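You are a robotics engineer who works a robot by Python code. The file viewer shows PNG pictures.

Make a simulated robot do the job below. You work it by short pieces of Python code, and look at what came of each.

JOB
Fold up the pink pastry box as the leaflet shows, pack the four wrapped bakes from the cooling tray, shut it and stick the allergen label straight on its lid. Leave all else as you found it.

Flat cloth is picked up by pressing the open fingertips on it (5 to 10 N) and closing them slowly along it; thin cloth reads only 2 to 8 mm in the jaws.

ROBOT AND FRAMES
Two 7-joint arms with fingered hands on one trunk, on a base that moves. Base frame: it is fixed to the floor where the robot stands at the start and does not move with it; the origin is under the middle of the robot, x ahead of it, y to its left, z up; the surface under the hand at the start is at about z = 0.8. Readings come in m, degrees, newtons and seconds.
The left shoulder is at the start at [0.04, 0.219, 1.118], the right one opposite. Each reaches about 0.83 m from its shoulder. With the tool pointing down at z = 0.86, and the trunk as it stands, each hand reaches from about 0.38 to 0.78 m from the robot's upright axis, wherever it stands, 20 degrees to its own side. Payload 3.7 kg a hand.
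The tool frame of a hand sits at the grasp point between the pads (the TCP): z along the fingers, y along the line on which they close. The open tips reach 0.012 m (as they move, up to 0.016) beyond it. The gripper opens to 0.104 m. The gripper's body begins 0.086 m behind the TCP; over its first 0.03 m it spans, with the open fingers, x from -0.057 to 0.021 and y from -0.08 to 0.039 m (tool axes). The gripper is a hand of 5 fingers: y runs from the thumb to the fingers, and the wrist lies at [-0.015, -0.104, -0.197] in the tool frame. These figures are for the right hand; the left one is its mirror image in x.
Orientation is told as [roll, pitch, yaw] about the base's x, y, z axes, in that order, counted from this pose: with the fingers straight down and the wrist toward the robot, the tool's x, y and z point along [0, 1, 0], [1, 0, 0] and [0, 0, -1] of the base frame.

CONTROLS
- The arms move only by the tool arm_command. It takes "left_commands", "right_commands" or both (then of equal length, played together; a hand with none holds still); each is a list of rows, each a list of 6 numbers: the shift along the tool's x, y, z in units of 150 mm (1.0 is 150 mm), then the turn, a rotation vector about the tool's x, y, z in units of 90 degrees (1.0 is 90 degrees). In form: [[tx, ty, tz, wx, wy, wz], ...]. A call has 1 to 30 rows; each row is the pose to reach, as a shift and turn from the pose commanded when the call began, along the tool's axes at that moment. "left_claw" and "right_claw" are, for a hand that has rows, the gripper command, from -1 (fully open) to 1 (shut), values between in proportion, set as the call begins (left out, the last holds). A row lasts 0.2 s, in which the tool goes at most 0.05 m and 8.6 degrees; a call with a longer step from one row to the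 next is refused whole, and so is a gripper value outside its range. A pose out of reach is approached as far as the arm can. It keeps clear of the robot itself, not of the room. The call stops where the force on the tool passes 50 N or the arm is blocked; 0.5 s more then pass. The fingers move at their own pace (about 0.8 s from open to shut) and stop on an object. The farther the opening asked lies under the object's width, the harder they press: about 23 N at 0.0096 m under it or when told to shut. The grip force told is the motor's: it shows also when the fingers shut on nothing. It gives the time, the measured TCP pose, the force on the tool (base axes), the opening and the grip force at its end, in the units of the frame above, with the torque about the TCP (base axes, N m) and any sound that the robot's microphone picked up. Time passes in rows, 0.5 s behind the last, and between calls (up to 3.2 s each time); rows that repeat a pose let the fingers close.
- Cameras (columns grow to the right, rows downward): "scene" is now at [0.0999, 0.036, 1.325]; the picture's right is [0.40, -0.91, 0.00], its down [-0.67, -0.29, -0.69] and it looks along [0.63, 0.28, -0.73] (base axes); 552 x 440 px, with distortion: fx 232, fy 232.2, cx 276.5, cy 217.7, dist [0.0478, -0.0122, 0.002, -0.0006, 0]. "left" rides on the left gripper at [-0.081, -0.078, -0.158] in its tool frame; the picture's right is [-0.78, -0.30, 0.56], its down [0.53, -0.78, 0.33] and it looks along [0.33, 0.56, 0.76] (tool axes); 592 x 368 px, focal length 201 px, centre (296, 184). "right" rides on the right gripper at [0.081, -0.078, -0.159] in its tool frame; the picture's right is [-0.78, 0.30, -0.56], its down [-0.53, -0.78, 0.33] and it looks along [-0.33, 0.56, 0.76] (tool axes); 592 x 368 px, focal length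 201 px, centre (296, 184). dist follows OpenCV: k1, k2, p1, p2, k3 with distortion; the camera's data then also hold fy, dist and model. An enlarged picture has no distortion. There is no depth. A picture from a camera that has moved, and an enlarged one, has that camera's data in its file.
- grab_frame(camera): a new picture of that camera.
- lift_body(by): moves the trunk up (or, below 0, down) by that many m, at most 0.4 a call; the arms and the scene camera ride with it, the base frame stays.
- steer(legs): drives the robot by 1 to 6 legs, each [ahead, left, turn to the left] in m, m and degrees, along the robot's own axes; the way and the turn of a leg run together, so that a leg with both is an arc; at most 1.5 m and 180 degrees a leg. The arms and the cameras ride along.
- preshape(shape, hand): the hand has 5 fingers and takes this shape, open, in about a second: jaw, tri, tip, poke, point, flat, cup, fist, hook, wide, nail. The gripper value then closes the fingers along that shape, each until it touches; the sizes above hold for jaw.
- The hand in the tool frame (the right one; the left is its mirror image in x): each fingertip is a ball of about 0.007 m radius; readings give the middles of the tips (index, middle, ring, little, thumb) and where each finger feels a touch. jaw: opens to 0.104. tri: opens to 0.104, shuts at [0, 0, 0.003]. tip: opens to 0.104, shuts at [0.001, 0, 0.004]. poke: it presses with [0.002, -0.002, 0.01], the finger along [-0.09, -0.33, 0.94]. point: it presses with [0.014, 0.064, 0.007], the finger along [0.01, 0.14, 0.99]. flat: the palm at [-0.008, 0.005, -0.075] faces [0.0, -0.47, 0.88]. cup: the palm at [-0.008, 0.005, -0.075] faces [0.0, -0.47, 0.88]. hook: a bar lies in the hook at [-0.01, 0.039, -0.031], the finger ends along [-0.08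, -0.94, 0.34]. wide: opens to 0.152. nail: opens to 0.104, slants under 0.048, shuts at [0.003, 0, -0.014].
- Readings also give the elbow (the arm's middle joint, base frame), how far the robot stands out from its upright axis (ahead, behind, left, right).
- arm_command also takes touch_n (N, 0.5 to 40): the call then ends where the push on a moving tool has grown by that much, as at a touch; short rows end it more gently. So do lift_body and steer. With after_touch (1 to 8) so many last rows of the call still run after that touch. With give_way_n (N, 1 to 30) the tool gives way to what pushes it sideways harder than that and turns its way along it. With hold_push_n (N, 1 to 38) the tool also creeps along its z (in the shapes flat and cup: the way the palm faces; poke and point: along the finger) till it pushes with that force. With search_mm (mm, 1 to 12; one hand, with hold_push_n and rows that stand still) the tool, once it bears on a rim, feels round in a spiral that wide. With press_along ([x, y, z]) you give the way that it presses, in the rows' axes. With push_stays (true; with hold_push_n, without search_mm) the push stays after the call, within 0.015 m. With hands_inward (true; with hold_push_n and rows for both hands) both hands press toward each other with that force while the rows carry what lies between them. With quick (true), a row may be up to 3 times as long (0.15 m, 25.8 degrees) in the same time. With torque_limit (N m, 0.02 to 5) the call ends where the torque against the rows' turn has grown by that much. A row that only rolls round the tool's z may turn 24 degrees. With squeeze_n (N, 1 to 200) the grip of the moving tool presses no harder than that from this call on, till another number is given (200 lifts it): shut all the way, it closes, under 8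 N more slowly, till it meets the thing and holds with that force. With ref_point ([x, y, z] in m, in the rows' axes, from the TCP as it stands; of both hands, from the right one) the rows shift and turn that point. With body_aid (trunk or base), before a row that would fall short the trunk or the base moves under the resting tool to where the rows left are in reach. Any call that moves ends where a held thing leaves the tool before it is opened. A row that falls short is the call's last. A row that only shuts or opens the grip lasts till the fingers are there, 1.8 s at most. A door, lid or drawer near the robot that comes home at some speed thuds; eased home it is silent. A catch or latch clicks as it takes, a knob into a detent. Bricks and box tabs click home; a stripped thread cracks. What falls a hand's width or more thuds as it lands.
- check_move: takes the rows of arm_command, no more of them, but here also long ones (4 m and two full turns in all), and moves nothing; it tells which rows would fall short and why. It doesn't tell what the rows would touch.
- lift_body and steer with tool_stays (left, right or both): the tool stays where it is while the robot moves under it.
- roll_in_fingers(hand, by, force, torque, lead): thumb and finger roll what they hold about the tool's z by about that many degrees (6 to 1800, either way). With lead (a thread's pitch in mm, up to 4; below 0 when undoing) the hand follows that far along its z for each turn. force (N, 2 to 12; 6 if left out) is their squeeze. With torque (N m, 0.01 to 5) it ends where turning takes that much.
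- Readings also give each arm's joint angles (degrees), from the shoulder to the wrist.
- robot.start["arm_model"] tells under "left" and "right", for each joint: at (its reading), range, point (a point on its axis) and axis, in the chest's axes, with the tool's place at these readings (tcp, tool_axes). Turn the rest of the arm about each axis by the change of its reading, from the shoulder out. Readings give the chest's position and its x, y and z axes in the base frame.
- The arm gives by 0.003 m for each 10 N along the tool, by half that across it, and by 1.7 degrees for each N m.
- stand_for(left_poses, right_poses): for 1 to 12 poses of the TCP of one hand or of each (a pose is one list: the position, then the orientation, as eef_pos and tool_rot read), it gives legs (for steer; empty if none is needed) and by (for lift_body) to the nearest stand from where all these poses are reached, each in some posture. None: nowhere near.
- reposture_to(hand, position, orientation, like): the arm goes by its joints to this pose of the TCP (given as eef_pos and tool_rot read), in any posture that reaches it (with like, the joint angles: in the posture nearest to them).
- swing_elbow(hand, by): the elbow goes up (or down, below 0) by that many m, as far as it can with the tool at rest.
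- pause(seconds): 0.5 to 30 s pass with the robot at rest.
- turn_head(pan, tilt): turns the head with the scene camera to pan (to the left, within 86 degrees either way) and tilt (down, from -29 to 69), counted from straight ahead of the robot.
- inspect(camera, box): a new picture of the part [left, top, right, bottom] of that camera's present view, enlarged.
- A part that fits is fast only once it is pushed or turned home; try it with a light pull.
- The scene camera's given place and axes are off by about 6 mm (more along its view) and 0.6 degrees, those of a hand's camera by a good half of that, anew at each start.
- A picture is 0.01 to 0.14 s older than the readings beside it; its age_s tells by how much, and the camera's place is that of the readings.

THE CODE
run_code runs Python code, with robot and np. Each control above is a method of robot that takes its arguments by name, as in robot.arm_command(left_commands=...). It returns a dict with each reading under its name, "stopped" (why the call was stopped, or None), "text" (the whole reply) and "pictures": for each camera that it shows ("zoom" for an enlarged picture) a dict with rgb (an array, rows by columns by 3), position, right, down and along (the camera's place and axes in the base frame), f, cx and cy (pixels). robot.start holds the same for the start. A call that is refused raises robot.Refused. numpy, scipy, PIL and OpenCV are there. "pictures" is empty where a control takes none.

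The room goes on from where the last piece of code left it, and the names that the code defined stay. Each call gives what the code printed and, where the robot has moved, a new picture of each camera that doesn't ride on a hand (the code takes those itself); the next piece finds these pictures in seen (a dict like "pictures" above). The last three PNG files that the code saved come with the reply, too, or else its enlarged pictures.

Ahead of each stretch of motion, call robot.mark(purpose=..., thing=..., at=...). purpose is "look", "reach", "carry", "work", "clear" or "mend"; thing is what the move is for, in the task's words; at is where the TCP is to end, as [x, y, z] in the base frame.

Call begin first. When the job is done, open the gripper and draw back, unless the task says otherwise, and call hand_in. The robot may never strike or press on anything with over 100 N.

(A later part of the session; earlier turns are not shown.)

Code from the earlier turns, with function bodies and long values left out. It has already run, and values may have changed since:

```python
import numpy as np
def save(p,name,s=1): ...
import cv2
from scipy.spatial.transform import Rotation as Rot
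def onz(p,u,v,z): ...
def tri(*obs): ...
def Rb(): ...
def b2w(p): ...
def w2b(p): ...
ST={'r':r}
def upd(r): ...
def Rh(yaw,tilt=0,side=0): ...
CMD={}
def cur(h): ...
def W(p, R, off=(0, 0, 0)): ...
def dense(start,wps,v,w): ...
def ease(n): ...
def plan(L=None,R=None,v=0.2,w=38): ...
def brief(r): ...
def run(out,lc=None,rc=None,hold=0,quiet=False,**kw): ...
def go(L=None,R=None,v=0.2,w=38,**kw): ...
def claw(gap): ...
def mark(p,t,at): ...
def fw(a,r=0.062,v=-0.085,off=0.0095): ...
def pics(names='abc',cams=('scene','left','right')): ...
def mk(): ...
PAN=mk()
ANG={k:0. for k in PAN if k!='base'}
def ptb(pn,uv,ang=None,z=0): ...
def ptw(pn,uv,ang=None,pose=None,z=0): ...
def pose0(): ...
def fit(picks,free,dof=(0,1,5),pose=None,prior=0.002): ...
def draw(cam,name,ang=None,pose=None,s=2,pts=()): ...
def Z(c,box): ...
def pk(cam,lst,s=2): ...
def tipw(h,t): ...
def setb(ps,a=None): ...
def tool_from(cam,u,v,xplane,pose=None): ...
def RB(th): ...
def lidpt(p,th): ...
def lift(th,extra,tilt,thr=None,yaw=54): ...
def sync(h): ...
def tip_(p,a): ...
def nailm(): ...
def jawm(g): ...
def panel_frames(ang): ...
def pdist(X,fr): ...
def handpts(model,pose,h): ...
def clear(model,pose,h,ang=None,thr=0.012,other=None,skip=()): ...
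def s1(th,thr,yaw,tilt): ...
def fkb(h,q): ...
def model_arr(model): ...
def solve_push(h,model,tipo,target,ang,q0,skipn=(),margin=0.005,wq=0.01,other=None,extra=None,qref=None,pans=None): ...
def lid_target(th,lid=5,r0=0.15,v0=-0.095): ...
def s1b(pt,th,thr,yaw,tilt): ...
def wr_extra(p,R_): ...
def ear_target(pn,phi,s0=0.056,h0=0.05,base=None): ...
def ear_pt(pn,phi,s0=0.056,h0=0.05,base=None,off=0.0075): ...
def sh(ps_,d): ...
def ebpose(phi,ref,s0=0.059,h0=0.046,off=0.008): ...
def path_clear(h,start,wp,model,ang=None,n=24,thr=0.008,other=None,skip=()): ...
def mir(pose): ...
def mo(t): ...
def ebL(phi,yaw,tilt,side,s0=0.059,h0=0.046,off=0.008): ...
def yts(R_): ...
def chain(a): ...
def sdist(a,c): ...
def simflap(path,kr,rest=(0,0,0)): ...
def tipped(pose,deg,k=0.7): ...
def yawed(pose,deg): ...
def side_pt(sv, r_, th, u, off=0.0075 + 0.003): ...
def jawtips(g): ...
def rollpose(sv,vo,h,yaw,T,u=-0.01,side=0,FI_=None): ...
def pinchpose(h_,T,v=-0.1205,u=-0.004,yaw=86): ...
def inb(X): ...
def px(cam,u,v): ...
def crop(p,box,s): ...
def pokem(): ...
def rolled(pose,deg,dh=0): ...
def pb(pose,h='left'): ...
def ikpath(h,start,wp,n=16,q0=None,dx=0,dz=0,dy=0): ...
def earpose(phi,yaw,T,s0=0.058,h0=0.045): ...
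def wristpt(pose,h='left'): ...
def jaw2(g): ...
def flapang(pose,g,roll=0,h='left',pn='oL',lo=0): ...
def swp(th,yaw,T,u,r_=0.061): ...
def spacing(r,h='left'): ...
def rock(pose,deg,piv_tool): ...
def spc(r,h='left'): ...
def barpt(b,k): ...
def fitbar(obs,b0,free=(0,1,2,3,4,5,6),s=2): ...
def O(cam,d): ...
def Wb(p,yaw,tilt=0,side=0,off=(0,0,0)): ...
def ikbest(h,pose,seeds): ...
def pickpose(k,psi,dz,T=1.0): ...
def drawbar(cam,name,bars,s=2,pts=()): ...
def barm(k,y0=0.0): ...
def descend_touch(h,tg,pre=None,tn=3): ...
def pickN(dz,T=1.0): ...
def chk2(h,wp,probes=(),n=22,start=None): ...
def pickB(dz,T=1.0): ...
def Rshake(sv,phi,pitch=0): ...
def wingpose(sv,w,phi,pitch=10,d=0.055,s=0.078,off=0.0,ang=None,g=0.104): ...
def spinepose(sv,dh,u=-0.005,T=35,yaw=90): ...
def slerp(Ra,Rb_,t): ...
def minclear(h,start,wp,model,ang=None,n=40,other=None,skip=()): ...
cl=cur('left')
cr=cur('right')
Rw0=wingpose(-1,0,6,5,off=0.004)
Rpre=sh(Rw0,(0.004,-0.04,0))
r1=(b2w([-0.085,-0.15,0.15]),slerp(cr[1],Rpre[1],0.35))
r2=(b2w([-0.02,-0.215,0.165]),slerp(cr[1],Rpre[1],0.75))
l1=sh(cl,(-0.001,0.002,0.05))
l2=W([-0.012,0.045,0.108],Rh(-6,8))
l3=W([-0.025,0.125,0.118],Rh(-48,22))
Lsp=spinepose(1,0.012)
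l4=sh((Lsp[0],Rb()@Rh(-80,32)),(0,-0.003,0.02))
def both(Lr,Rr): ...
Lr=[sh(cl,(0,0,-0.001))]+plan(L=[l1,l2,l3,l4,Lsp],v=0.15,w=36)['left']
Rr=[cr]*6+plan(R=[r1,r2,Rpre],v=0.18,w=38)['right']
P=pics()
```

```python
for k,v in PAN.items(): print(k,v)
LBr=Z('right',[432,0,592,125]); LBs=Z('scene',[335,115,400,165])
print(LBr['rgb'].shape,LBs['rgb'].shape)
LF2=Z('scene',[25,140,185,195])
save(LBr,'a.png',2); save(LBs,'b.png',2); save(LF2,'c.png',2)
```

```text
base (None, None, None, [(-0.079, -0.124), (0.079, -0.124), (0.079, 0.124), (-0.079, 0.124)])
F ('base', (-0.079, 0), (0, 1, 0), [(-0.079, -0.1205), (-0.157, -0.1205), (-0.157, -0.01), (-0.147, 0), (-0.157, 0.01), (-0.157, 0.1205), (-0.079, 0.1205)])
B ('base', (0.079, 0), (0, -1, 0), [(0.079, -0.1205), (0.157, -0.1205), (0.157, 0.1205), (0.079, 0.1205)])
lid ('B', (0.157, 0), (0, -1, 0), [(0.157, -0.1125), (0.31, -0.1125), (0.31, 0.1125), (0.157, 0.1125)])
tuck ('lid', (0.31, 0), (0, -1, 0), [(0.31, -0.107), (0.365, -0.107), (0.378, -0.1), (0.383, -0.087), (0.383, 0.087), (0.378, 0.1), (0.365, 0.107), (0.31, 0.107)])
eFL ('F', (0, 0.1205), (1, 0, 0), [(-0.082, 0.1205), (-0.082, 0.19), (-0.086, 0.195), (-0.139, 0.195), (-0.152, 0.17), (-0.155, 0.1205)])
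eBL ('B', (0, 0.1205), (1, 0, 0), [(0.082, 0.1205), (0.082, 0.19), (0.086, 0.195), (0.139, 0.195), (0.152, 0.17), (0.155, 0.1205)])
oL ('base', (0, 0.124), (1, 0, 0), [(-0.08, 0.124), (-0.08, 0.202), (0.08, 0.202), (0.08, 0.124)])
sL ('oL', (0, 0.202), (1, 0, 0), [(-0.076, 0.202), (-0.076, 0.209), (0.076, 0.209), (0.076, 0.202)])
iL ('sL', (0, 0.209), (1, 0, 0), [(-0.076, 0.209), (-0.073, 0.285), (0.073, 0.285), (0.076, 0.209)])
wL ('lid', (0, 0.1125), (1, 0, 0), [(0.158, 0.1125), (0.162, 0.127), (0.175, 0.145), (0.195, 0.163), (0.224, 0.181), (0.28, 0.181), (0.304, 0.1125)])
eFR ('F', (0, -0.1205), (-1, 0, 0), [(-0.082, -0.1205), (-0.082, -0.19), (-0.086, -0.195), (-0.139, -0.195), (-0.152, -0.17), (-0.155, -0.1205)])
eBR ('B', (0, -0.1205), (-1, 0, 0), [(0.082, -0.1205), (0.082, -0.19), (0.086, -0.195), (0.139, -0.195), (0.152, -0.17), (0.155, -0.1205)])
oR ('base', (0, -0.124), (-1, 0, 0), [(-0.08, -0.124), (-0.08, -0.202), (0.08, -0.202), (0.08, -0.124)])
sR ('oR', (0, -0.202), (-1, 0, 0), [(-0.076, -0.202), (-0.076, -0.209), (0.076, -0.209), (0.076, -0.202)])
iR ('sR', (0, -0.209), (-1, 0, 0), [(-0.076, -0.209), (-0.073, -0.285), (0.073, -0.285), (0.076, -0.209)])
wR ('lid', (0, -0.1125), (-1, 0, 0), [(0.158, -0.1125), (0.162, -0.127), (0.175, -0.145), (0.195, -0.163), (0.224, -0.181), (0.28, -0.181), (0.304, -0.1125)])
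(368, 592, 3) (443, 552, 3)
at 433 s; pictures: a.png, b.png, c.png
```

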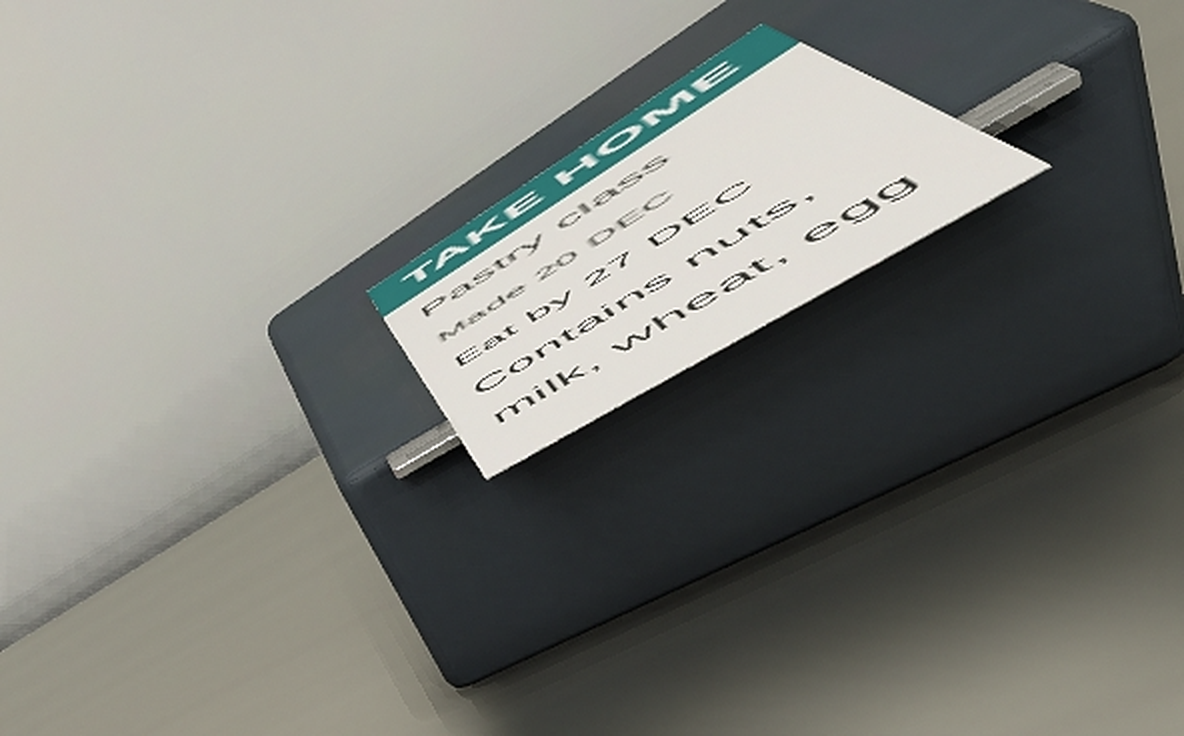

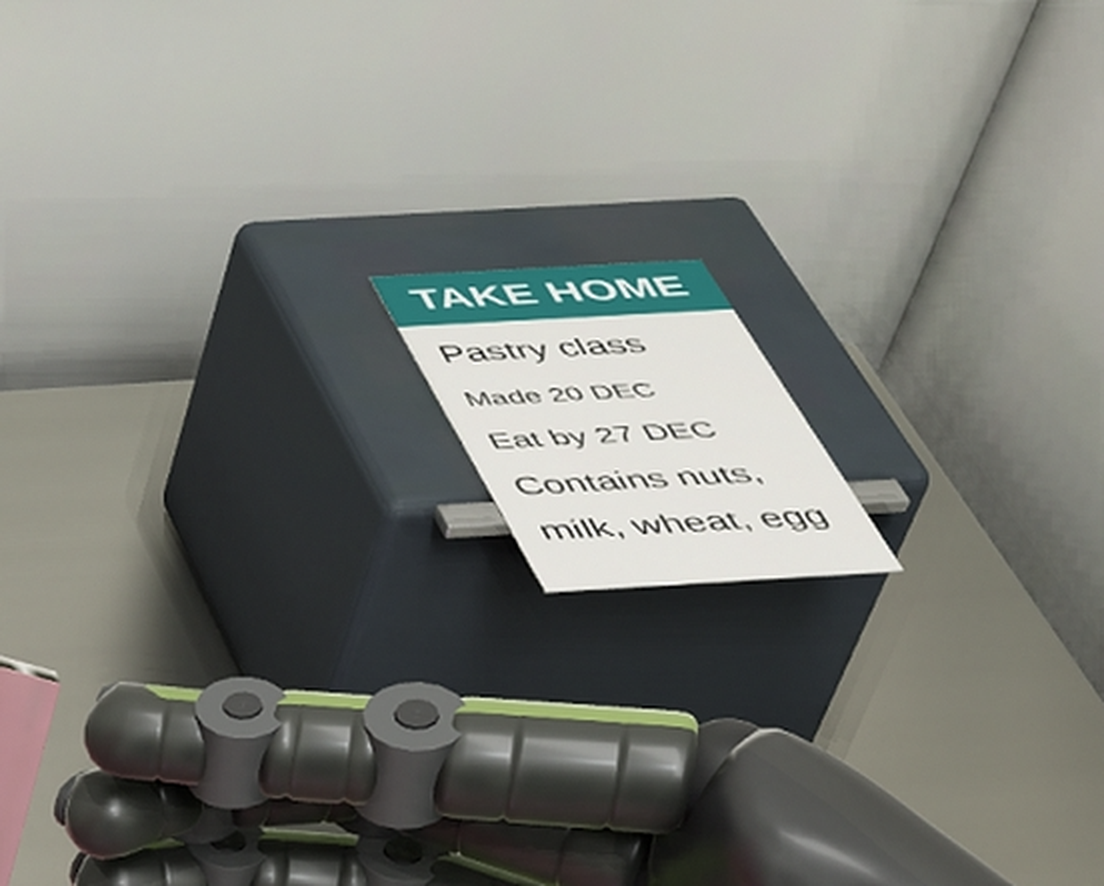

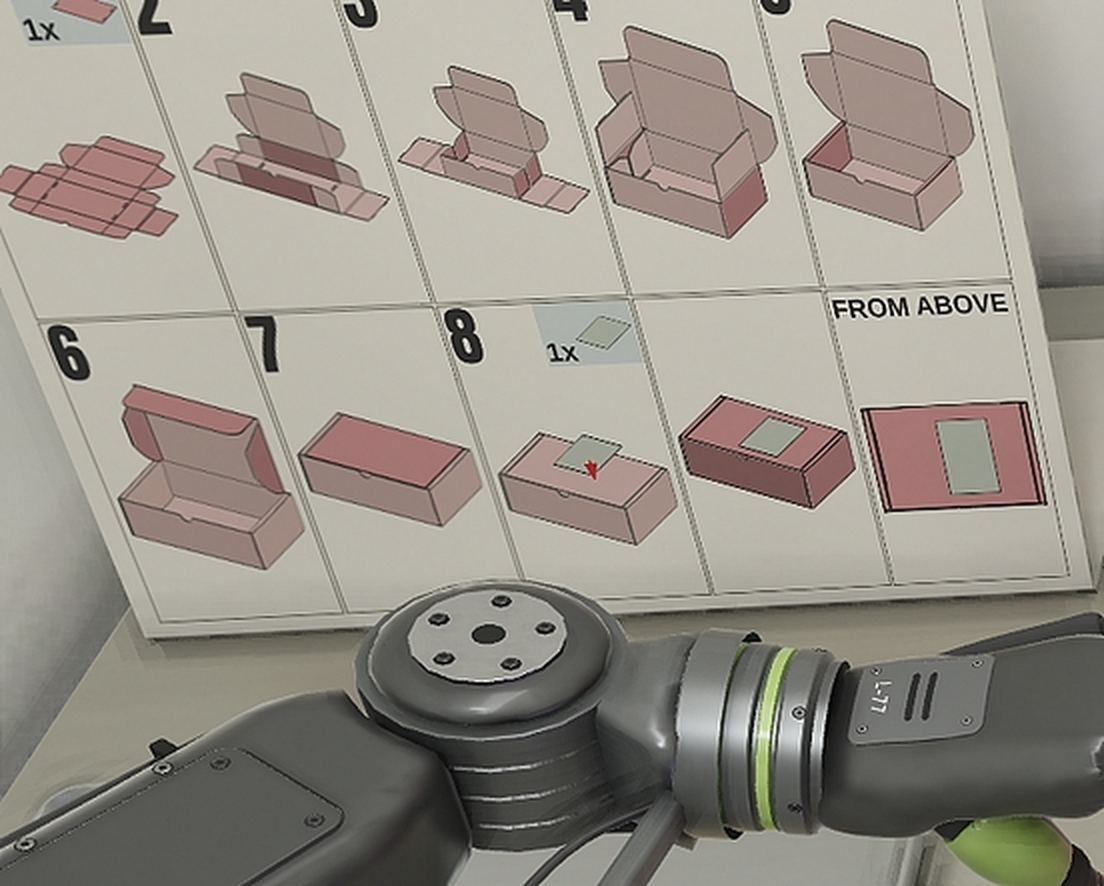

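```python
LC={}
for n,a,b in [('BL',(367,291),(370,277)),('BR',(762,22),(701,259)),('FR',(1052,166),(903,571)),('FL',(486,480),(546,593)),('barL',(398,470),(446,527)),('barR',(1080,76),(909,500)),('dFL',(345,483),(397,508)),('dBL',(268,325),(240,228))]:
    X,res=tri(px(LBr,*a),px(LBs,*b));LC[n]=X;print(n,X.round(4),w2b(X).round(4),res)
for a,b in [('BL','BR'),('FL','FR'),('BL','FL'),('BR','FR')]:
    d=LC[b]-LC[a];print(a,b,np.linalg.norm(d).round(4),np.degrees(np.arctan2(d[1],d[0])).round(2),d[2].round(4))
print('dispenser bottom FL',w2b(onz(*px(LBr,455,688),0.8005)))
for src,lab in [([(308,384),(735,79),(853,411),(442,647)],[(494,311),(627,218),(715,441),(587,517)]),([(861,408),(1028,401),(1047,504),(885,512)],[(934,420),(987,418),(1001,492),(949,494)])]:
    H=cv2.getPerspectiveTransform(np.float32(src),np.float32([(0.082,0.126),(0.082,-0.126),(-0.082,-0.126),(-0.082,0.126)]))
    q=cv2.perspectiveTransform(np.float32([lab]),H)[0];print(q.round(4),q.mean(0).round(4))
```

```text
BL [0.9413 0.0696 0.8779] [ 0.3633 -0.3715  0.0744] [0.0017, 0.0017]
BR [ 0.9566 -0.004   0.8787] [ 0.3595 -0.4466  0.0752] [0.0018, 0.0018]
FR [ 0.8477 -0.0297  0.8769] [ 0.2476 -0.4439  0.0734] [0.0015, 0.0015]
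FL [0.8307 0.0444 0.8769] [ 0.2499 -0.3679  0.0734] [0.0014, 0.0014]
barL [0.8546 0.0612 0.8744] [ 0.2773 -0.3577  0.0709] [0.0014, 0.0014]
barR [ 0.8742 -0.0358  0.8757] [ 0.2717 -0.4565  0.0722] [0.0011, 0.0011]
dFL [0.8579 0.0714 0.8758] [ 0.283  -0.3487  0.0723] [0.0013, 0.0013]
dBL [0.9619 0.0958 0.8753] [ 0.3899 -0.3514  0.0718] [0.0017, 0.0017]
BL BR 0.0752 -78.23 0.0008
FL FR 0.076 -77.07 -0.0
BL FL 0.1134 -167.13 -0.001
BR FR 0.1119 -166.73 -0.0018
dispenser bottom FL [ 0.2914 -0.3486 -0.003 ]
[[ 0.058   0.0183]
 [ 0.0584 -0.0592]
 [-0.0592 -0.0588]
 [-0.0593  0.0178]] [-0.0005 -0.0204]
[[ 0.0589  0.0213]
 [ 0.0585 -0.059 ]
 [-0.059  -0.0582]
 [-0.0582  0.0223]] [ 0.0001 -0.0184]
at 433 s; pictures: none, as the robot has not moved
```

```python
LAB0=dict(LC)
print('Rw0',pb(Rw0)); print('cur R',pb(cur('right'))); print('cur L',pb(cur('left')))
wps=[wingpose(-1,w,8,5) for w in (30,60,90,120,145)]
for w,p in zip((30,60,90,120,145),wps):
    print(w,pb(p)[0],clear(jaw2(0.104),p,'right',{'wR':w},0.012))
print(minclear('right',cur('right'),[Rw0],jaw2(0.104)))
print(minclear('left',cur('left'),[spinepose(1,0)],jaw2(0.104)))
print(chk2('right',[Rw0]+wps)); print(chk2('left',[spinepose(1,0)]))
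print(jaw2(0.104))
```

```text
Rw0 (array([ 0.0327, -0.1643,  0.1656]), array([-6.,  0., 85.]))
cur R (array([ 0.038 , -0.2044,  0.1665]), array([-6. ,  0.2, 84.8]))
cur L (array([-0.0163,  0.1729,  0.0709]), array([-89.8,  34.9,  -0.2]))
30 [ 0.0002 -0.1592  0.1661] {'ixD/wR': -2, 'miD/wR': -1, 'riD/wR': 1}
60 [-0.0231 -0.1421  0.1665] {'ixD/wR': -2, 'miD/wR': -1, 'riD/wR': 3}
90 [-0.0347 -0.1158  0.1667] {'ixD/wR': -2, 'miD/wR': -1, 'riD/wR': 4}
120 [-0.0316 -0.0871  0.1667] {'ixD/wR': -2, 'miD/wR': -1, 'riD/wR': 4}
145 [-0.0182 -0.0671  0.1664] {'ixD/wR': -2, 'miD/wR': -1, 'riD/wR': 2}
{'ixD/wR': (6, np.float64(0.92)), 'miD/wR': (6, np.float64(0.95)), 'riD/wR': (6, np.float64(0.95))}
{'ixD/sL': (2, np.float64(1.0)), 'miD/sL': (2, np.float64(1.0)), 'ixD/oL': (3, np.float64(0.95)), 'miD/oL': (3, np.float64(0.95)), 'ixD/iL': (3, np.float64(1.0)), 'miD/iL': (3, np.float64(1.0)), 'riD/oL': (6, np.float64(0.95)), 'riD/sL': (6, np.float64(0.95)), 'riD/iL': (7, np.float64(1.0)), 'ixD/eFL': (8, np.float64(0.97))}
(np.float64(0.9), 'every row is in reach')
(np.float64(0.1), 'every row is in reach')
[('hand', (-0.017, 0.025, -0.08), (-0.017, -0.04, -0.13), 0.017), ('handI', (0.008, 0.025, -0.08), (0.002, -0.035, -0.13), 0.016), ('handL', (-0.043, 0.018, -0.085), (-0.035, -0.035, -0.13), 0.016), ('cuff', (-0.015, -0.05, -0.14), (-0.015, -0.075, -0.175), 0.036), ('wrist', (-0.015, -0.104, -0.197), (-0.015, -0.104, -0.197), 0.055), ('cam', (0.085, -0.086, -0.172), (0.085, -0.086, -0.172), 0.024), ('camarm', (0.02, -0.075, -0.18), (0.085, -0.086, -0.172), 0.01), ('thenar', (0.002, -0.0435, -0.062), (0.002, -0.025, -0.085), 0.016), ('ixD', (0.006, 0.059, 0.004), (0.006, 0.06625, -0.033), 0.008), ('ixP', (0.006, 0.06625, -0.033), (0.006, 0.033, -0.076), 0.008), ('miD', (-0.011, 0.059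, 0.004), (-0.011, 0.06625, -0.033), 0.008), ('miP', (-0.011, 0.06625, -0.033), (-0.011, 0.033, -0.076), 0.008), ('riD', (-0.028, 0.059, 0.0), (-0.028, 0.06625, -0.0354), 0.008), ('riP', (-0.028, 0.06625, -0.0354), (-0.028, 0.033, -0.076), 0.008), ('liD', (-0.043, 0.059, -0.013999999999999999), (-0.043, 0.06625, -0.0438), 0.008), ('liP', (-0.043, 0.06625, -0.0438), (-0.043, 0.033, -0.076), 0.008), ('thD', (0, -0.059, 0.003), (0, -0.0525, -0.018), 0.008), ('thP', (0, -0.0525, -0.018), (0, -0.046, -0.04), 0.009), ('thP', (0, -0.046, -0.04), (0, -0.041, -0.055), 0.011)]
at 433 s; pictures: scene
```

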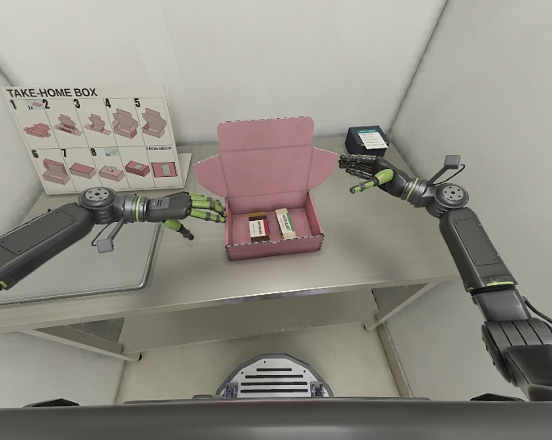

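```python
Lh=spinepose(1,0.0)
mark('reach','pink pastry box: left wall and right lid wing',Rw0[0])
go(L=[Lh],R=[Rw0],v=0.08)
mark('work','pink pastry box (hold it down)',Lh[0])
def presshold(h,F,n=6,stays=True):
    R_=cur(h)[1]
    kw=dict(hold_push_n=F,press_along=[float(x) for x in R_.T@np.array([0,0,-1.0])])
    if stays: kw['push_stays']=True
    r=upd(robot.arm_command(**{h+'_commands':[[0]*6]*n},**kw));brief(r);CMD.pop(h,None);return r
presshold('left',28)
P=pics(); draw(P['s'],'s.png'); draw(P['r'],'r.png')
```

```text
t=433.5 stopped=None
 l p=[-0.0161  0.1728  0.0585] rpy=[ -0.3 -35.  -89.7] F=[-0.2 -0.5 -0.1] gap=0.1000 gf=0.0 q=[ 39  56 -55  85 140 -57 -93]
 r p=[ 0.032  -0.1634  0.1632] rpy=[85.3 -0.2 -6.1] F=[-0.2 -1.  -0.3] gap=0.1027 gf=0.1 q=[ 21  34 -15  86 113 -46  14]
 # left joints allow a turn about the tool's z of: [120.0, -50.0]
 # right joints allow a turn about the tool's z of: [140.0, -80.0]
t=435.2 stopped=None
 l p=[-0.0158  0.1749  0.0439] rpy=[  0.5 -37.9 -90.3] F=[-0.9  4.2 22.7] gap=0.0989 gf=0.1 q=[ 36  53 -53  80 143 -59 -98]
 r p=[ 0.0312 -0.1628  0.1648] rpy=[85.3 -0.3 -6. ] F=[-0.4 -0.1  0.9] gap=0.1027 gf=0.0 q=[ 21  34 -15  86 113 -46  14]
 # left_mean force: [-1.53, 2.78, 12.33]
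 # left_still pressing with: 28
 # left_touch: [[-0.0056, 0.0605, 0.0064], [0.0105, 0.061, 0.006], [0.0288, 0.0582, 0.0061], -, -]
 # right_mean force: [0.34, 0.02, 0.21]
 # right_touch: [[0.0075, 0.0415, -0.0139], -, -, -, -]
 # left joints allow a turn about the tool's z of: [110.0, -50.0]
at 435 s; pictures: scene, c.png, s.png, r.png
```

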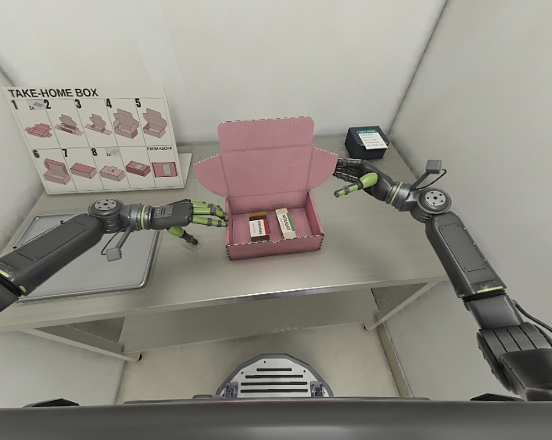

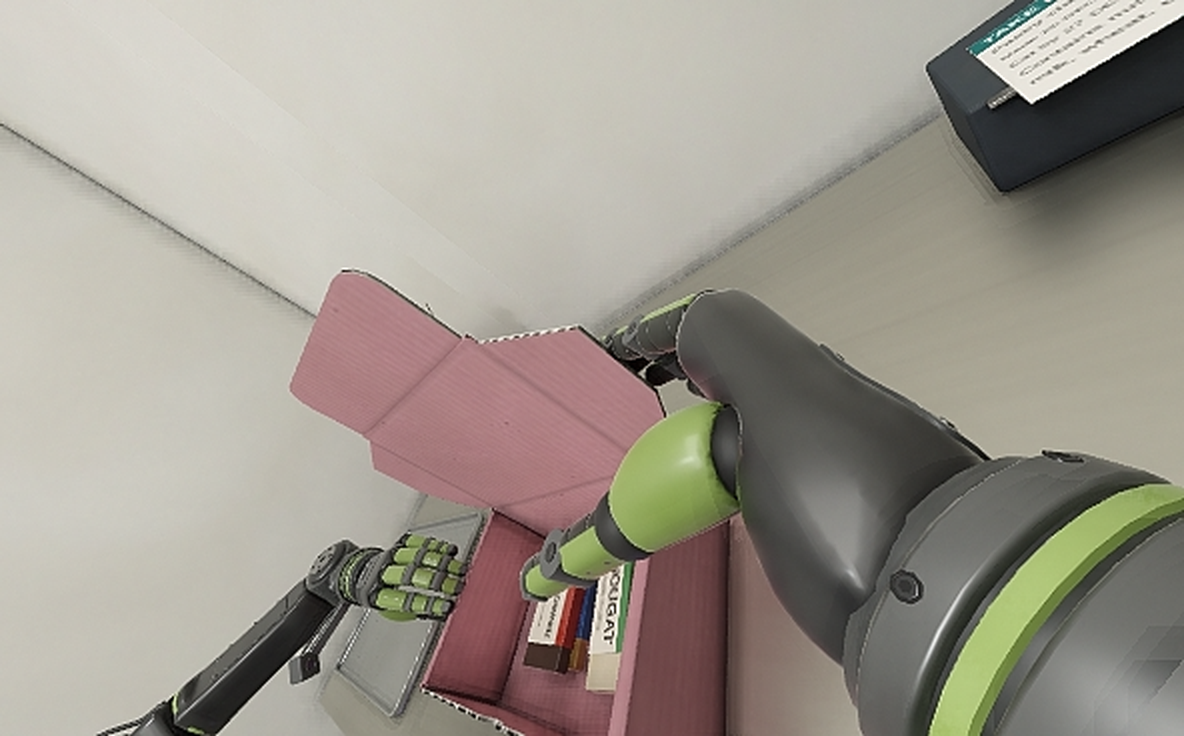

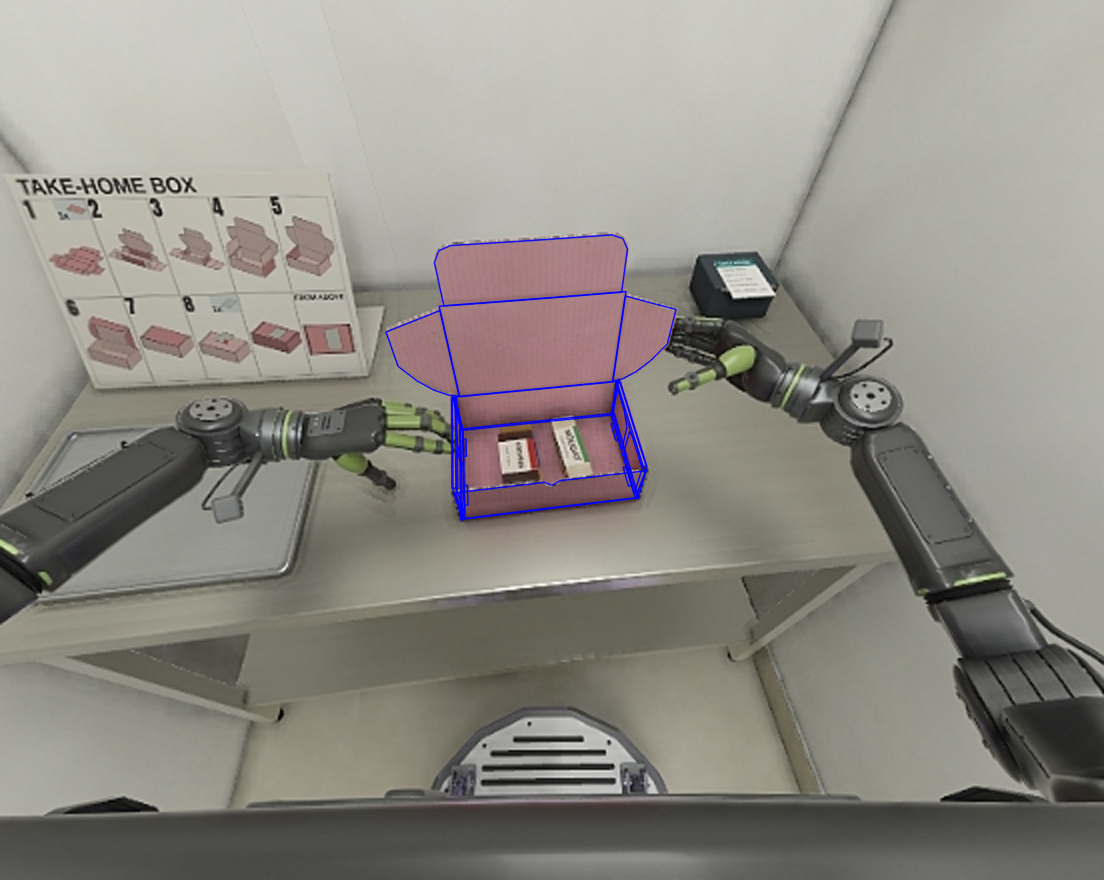

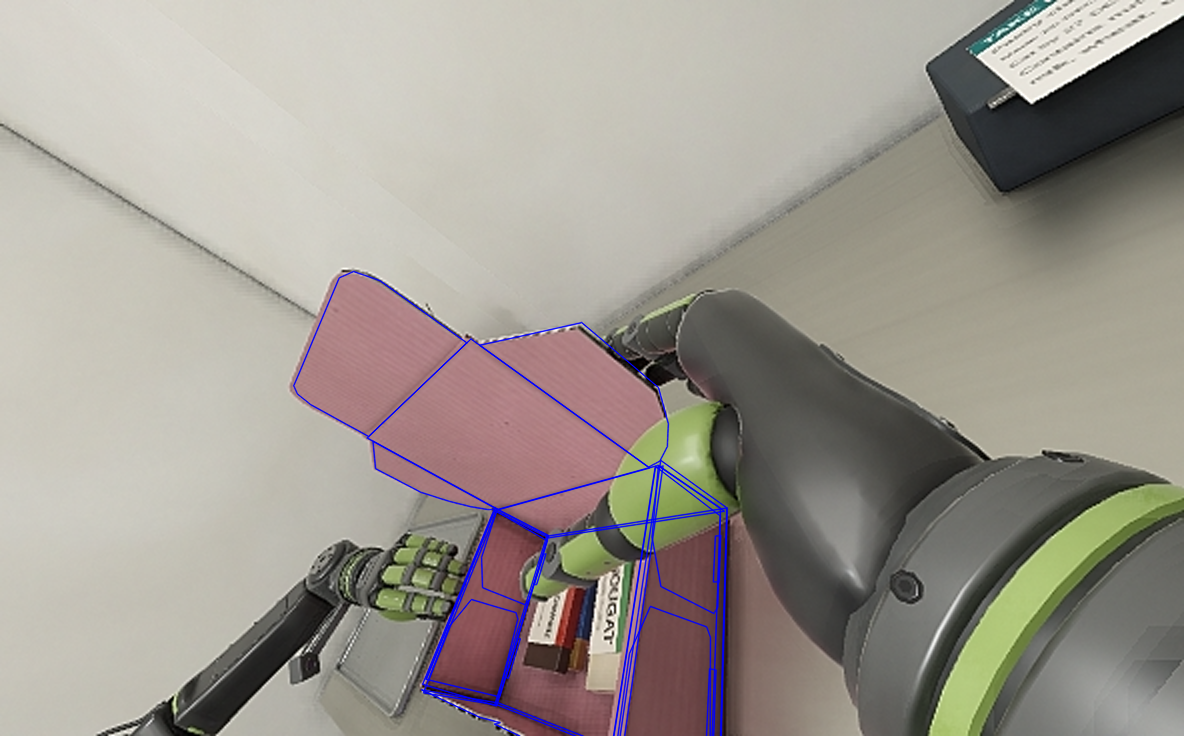

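```python
print(ST['r']['right_fingertips'])
mark('work','pink pastry box: fold the right lid wing',wps[2][0])
go(R=wps[:3],v=0.06)
P=pics(); draw(P['s'],'s.png',{**ANG,'wR':90}); draw(P['r'],'r.png',{**ANG,'wR':90}); draw(P['l'],'l.png',{**ANG,'wR':90})
```

```text
[[0.0063, 0.0553, 0.0036], [-0.0107, 0.0577, 0.0029], [-0.027, 0.0592, 0.0], [-0.043, 0.0548, -0.0181], [0.0009, -0.0589, 0.0021]]
t=437.3 stopped=None
 l p=[-0.0143  0.1729  0.045 ] rpy=[  1.  -38.8 -90.6] F=[ 0.4  6.1 26.8] gap=0.0968 gf=0.2 q=[ 36  52 -52  79 143 -60 -99]
 r p=[-0.0371 -0.1175  0.169 ] rpy=[85.2  0.1 -8.2] F=[ 1.  -3.  -1.4] gap=0.1010 gf=0.0 q=[  7  39 -16 108 104 -32  25]
 # left_still pressing with: 28
 # left_touch: [[-0.0074, 0.0591, 0.0083], [0.0131, 0.0618, 0.0093], -, -, -]
 # right_touch: [[0.006, 0.0558, 0.0091], [-0.0056, 0.0622, 0.011], -, -, -]
 # right joints allow a turn about the tool's z of: [180.0, -160.0]
at 438 s; pictures: scene, s.png, r.png, l.png
```

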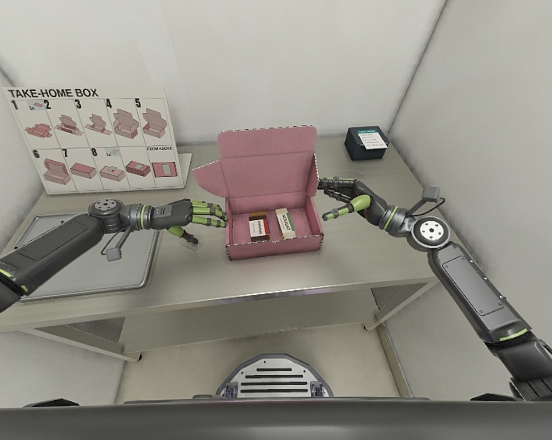

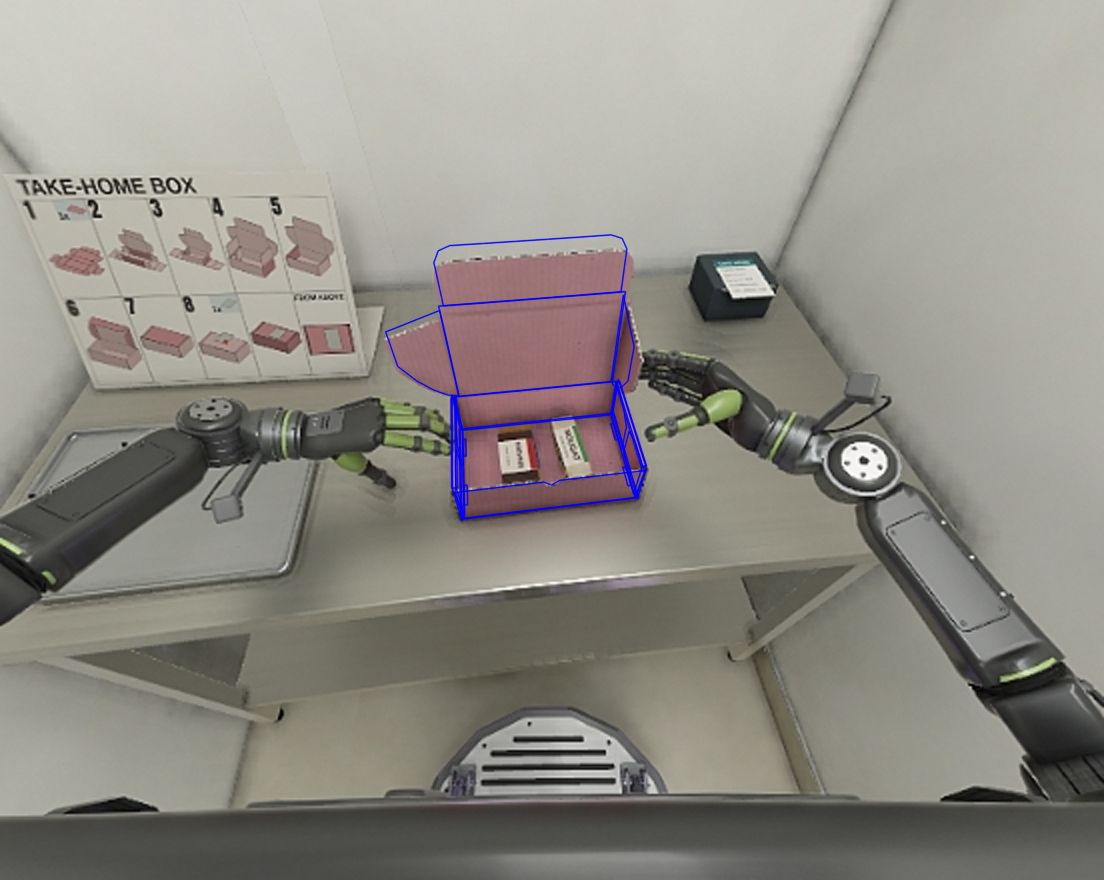

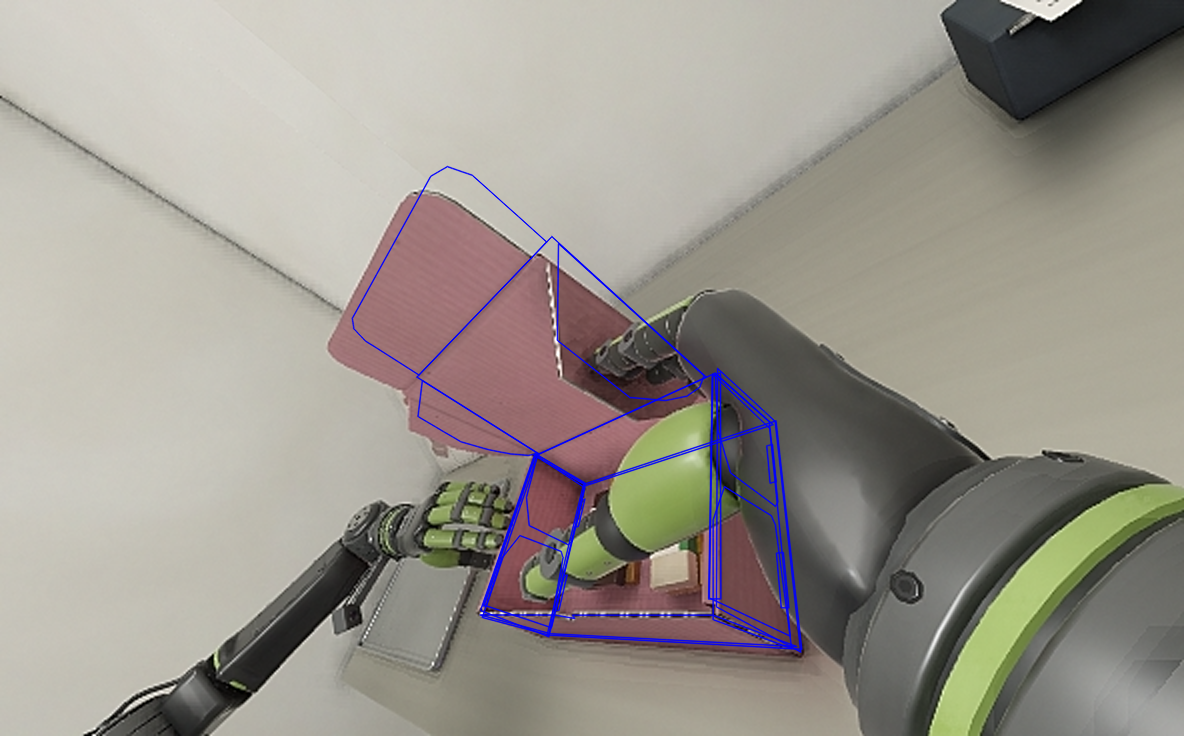

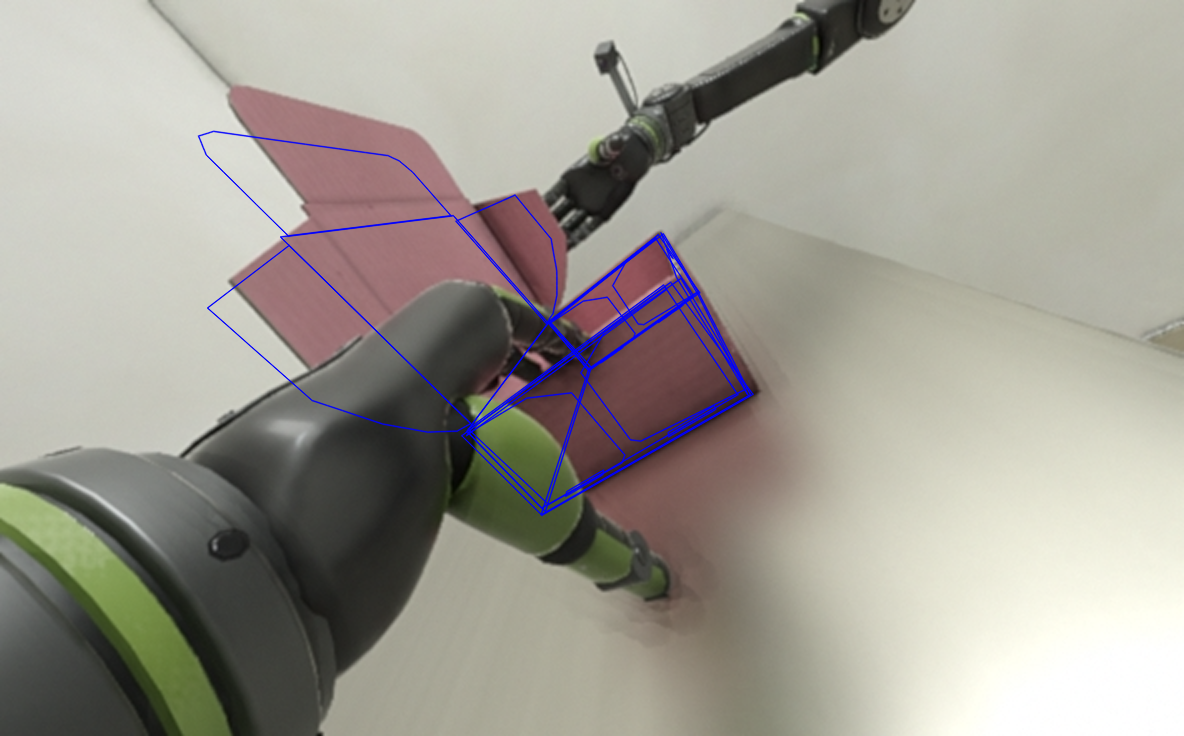

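```python
pk_=[pk(P['r'],560,378,'wR',(0.28,-0.181)),pk(P['r'],640,420,'wR',(0.224,-0.181)),pk(P['l'],536,190,'wR',(0.28,-0.181)),pk(P['l'],566,234,'wR',(0.224,-0.181)),pk(P['l'],230,282,'wL',(0.28,0.181)),pk(P['l'],302,206,'lid',(0.31,0.1125))]
ps,a=fit(pk_,['lid','wR'],dof=())
```

```text
Traceback (most recent call last):
  File "code238", line 2, in <module>
    pk_=[pk(P['r'],560,378,'wR',(0.28,-0.181)),pk(P['r'],640,420,'wR',(0.224,-0.181)),pk(P['l'],536,190,'wR',(0.28,-0.181)),pk(P['l'],566,234,'wR',(0.224,-0.181)),pk(P['l'],230,282,'wL',(0.28,0.181)),pk(P['l'],302,206,'lid',(0.31,0.1125))]
         ~~^^^^^^^^^^^^^^^^^^^^^^^^^^^^^^^^^^^
TypeError: pk() takes from 2 to 3 positional arguments but 5 were given
at 438 s; pictures: none, as the robot has not moved
```

```python
def pq(cam,u,v,pn,uv): return px(cam,u,v)+(pn,uv)
pk_=[pq(P['r'],560,378,'wR',(0.28,-0.181)),pq(P['r'],640,420,'wR',(0.224,-0.181)),pq(P['l'],536,190,'wR',(0.28,-0.181)),pq(P['l'],566,234,'wR',(0.224,-0.181)),pq(P['l'],230,282,'wL',(0.28,0.181)),pq(P['l'],302,206,'lid',(0.31,0.1125))]
ANG['wR']=85
ps,a=fit(pk_,['lid','wR'],dof=())
```

```text
pose [ 0.4958  0.337   0.8035  0.      0.     14.6668] {'lid': 7.2, 'wR': 90.2} res mm [2.5 0.4 2.3 7.9 0.5 2.9]
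at 438 s; pictures: none, as the robot has not moved
```

```python
ANG['lid']=5.0
wp2=[wingpose(-1,115,8,5,ang={'lid':6}),wingpose(-1,138,8,5,ang={'lid':3})]
c=chk2('right',wp2);print(c)
if 'every row' in c[1]:
    mark('work','pink pastry box: fold the right lid wing',wp2[-1][0])
    go(R=wp2,v=0.06)
P=pics(); A_={**ANG,'wR':138,'lid':3}; draw(P['s'],'s.png',A_); draw(P['r'],'r.png',A_); draw(P['l'],'l.png',A_)
```

```text
(np.float64(0.3), 'every row is in reach')
t=439.4 stopped=None
 l p=[-0.014   0.1725  0.045 ] rpy=[  1.2 -38.9 -90.9] F=[ 0.2  3.7 26.3] gap=0.0962 gf=0.1 q=[ 36  52 -52  79 143 -60 -99]
 r p=[-0.0299 -0.0717  0.1654] rpy=[85.1  0.  -8.3] F=[-0.5 -2.4  0.3] gap=0.1030 gf=0.2 q=[ 11  36 -23 109  94 -27  33]
 # left_still pressing with: 28
 # left_touch: [[-0.0083, 0.0605, 0.0071], [0.0123, 0.0621, 0.0091], -, -, -]
 # right_touch: [-, [-0.0074, 0.0607, 0.012], -, -, -]
 # right joints allow a turn about the tool's z of: [0.0, 0.0]
at 439 s; pictures: scene, s.png, r.png, l.png
```

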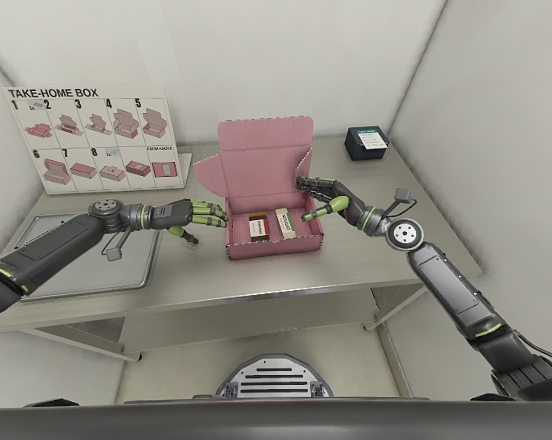

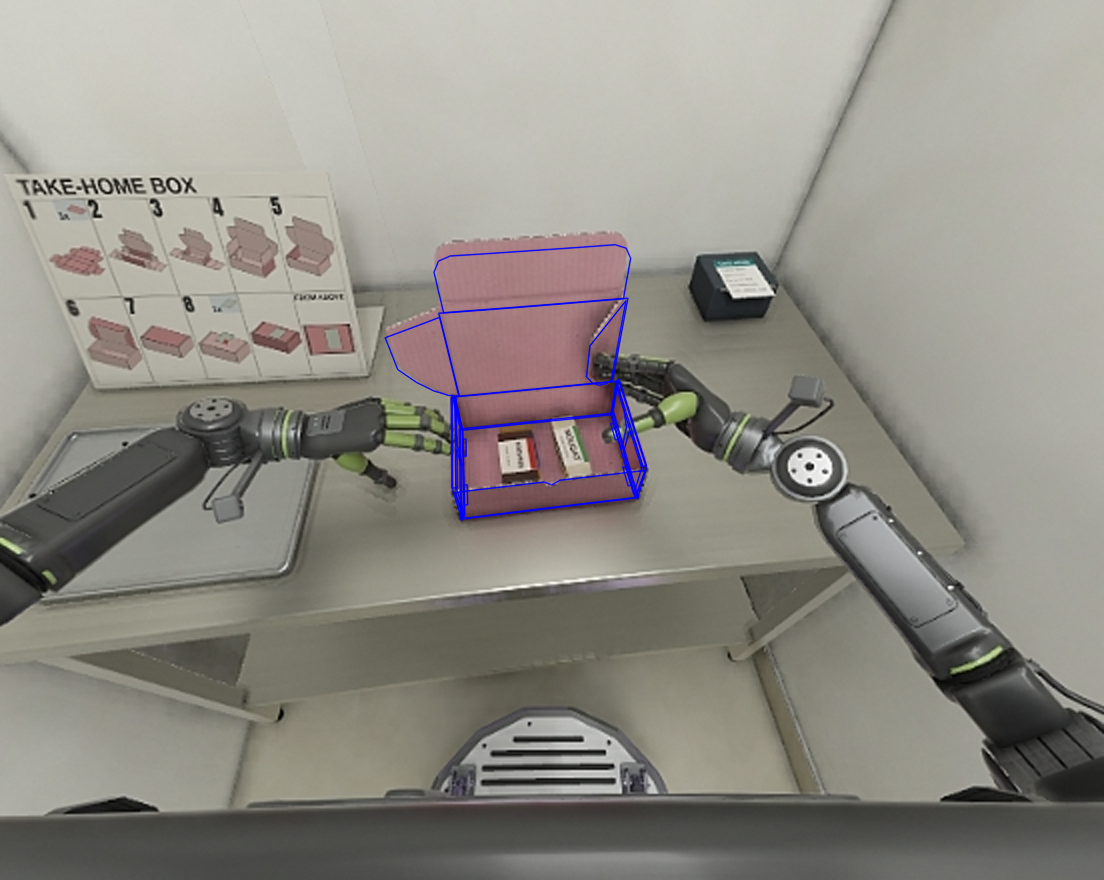

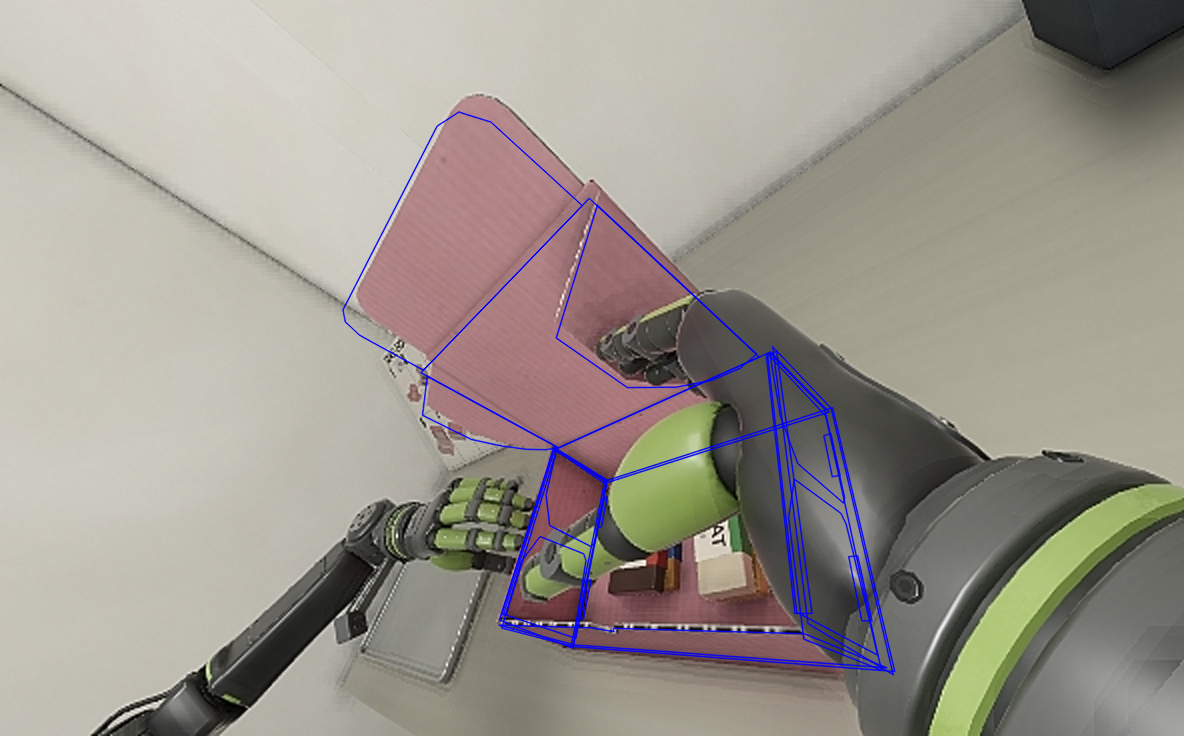

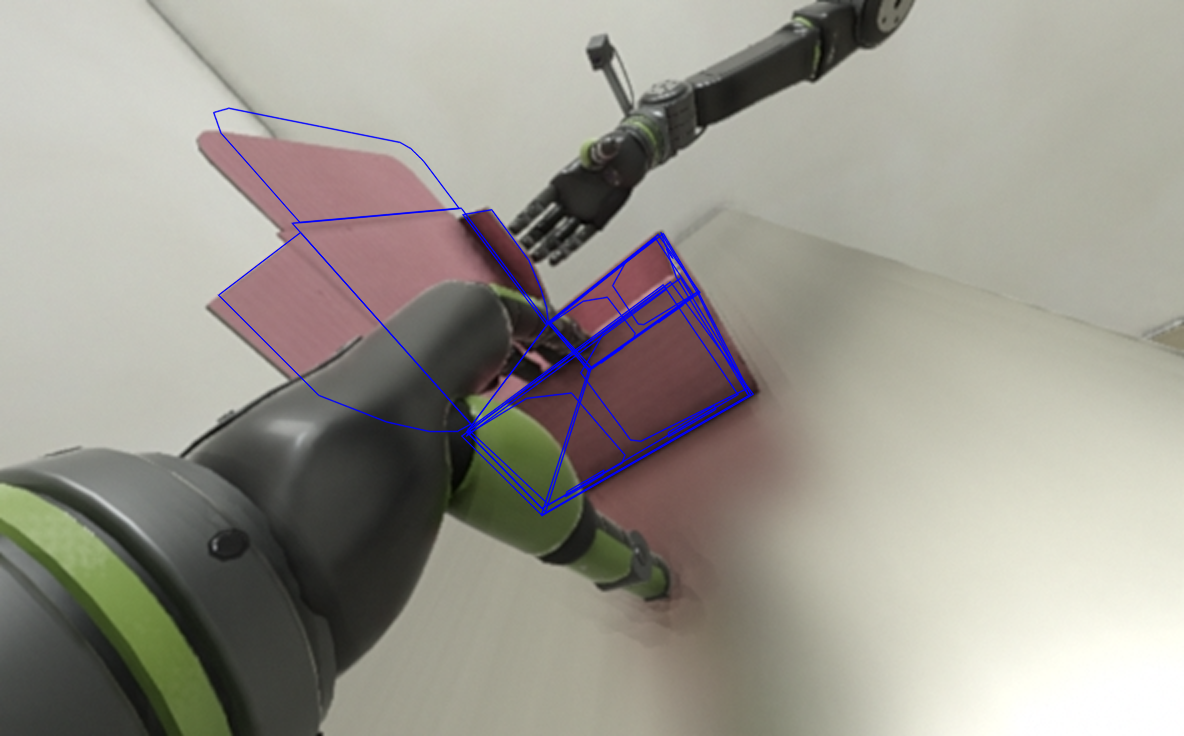

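```python
pk_=[pq(P['r'],556,320,'wR',(0.28,-0.181)),pq(P['r'],624,376,'wR',(0.224,-0.181)),pq(P['l'],487,210,'wR',(0.28,-0.181)),pq(P['s'],591,338,'wR',(0.28,-0.181)),pq(P['l'],207,307,'wL',(0.28,0.181)),pq(P['l'],278,235,'lid',(0.31,0.1125)),pq(P['r'],592,181,'lid',(0.31,-0.1125))]
ANG['wR']=130
ps,a=fit(pk_,['lid','wR'],dof=())
print(chk2('right',[wingpose(-1,148,8,5,ang={'lid':0})]))
print(chk2('right',[wingpose(-1,95,8,5,ang={'lid':2},off=0.015)]))
```

```text
pose [ 0.4958  0.337   0.8035  0.      0.     14.6668] {'lid': -2.0, 'wR': 133.9} res mm [1.1 2.4 2.5 0.8 0.9 1.7 2.7]
(np.float64(0.1), 'every row is in reach')
(np.float64(0.3), 'every row is in reach')
at 439 s; pictures: scene
```

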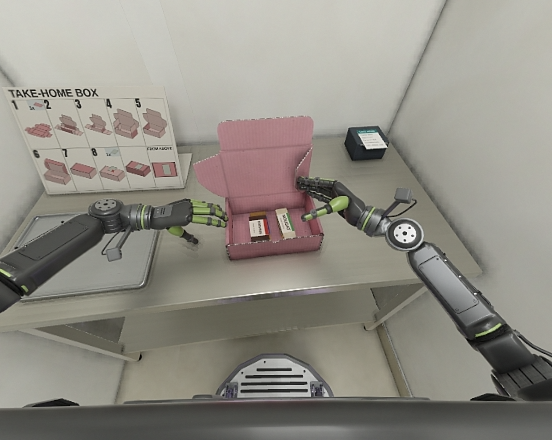

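```python
ANG['lid']=0
Rb1=wingpose(-1,90,8,5,off=0.035)
c=chk2('right',[Rb1]);print(c)
if 'every row' in c[1]:
    mark('clear','pink pastry box: right lid wing',Rb1[0])
    go(R=[Rb1],v=0.12)
P=pics(); A_={**ANG,'wR':93,'lid':1}; draw(P['s'],'s.png',A_); draw(P['r'],'r.png',A_); draw(P['l'],'l.png',A_)
```

```text
(np.float64(0.4), 'every row is in reach')
t=441.3 stopped=None
 l p=[-0.0155  0.1717  0.0467] rpy=[  0.9 -38.9 -90.8] F=[ 0.1  2.  28.7] gap=0.0969 gf=0.1 q=[ 36  52 -52  79 143 -60 -99]
 r p=[-0.0397 -0.1487  0.165 ] rpy=[85.2  0.  -8.1] F=[ 0.6 -0.2 -0.4] gap=0.1030 gf=0.0 q=[  6  39 -10 104 110 -38  19]
 # left_still pressing with: 28
 # left_touch: [[-0.0074, 0.0584, 0.0075], [0.0137, 0.0604, 0.0089], -, -, -]
 # right joints allow a turn about the tool's z of: [190.0, -120.0]
at 441 s; pictures: scene, s.png, r.png, l.png
```

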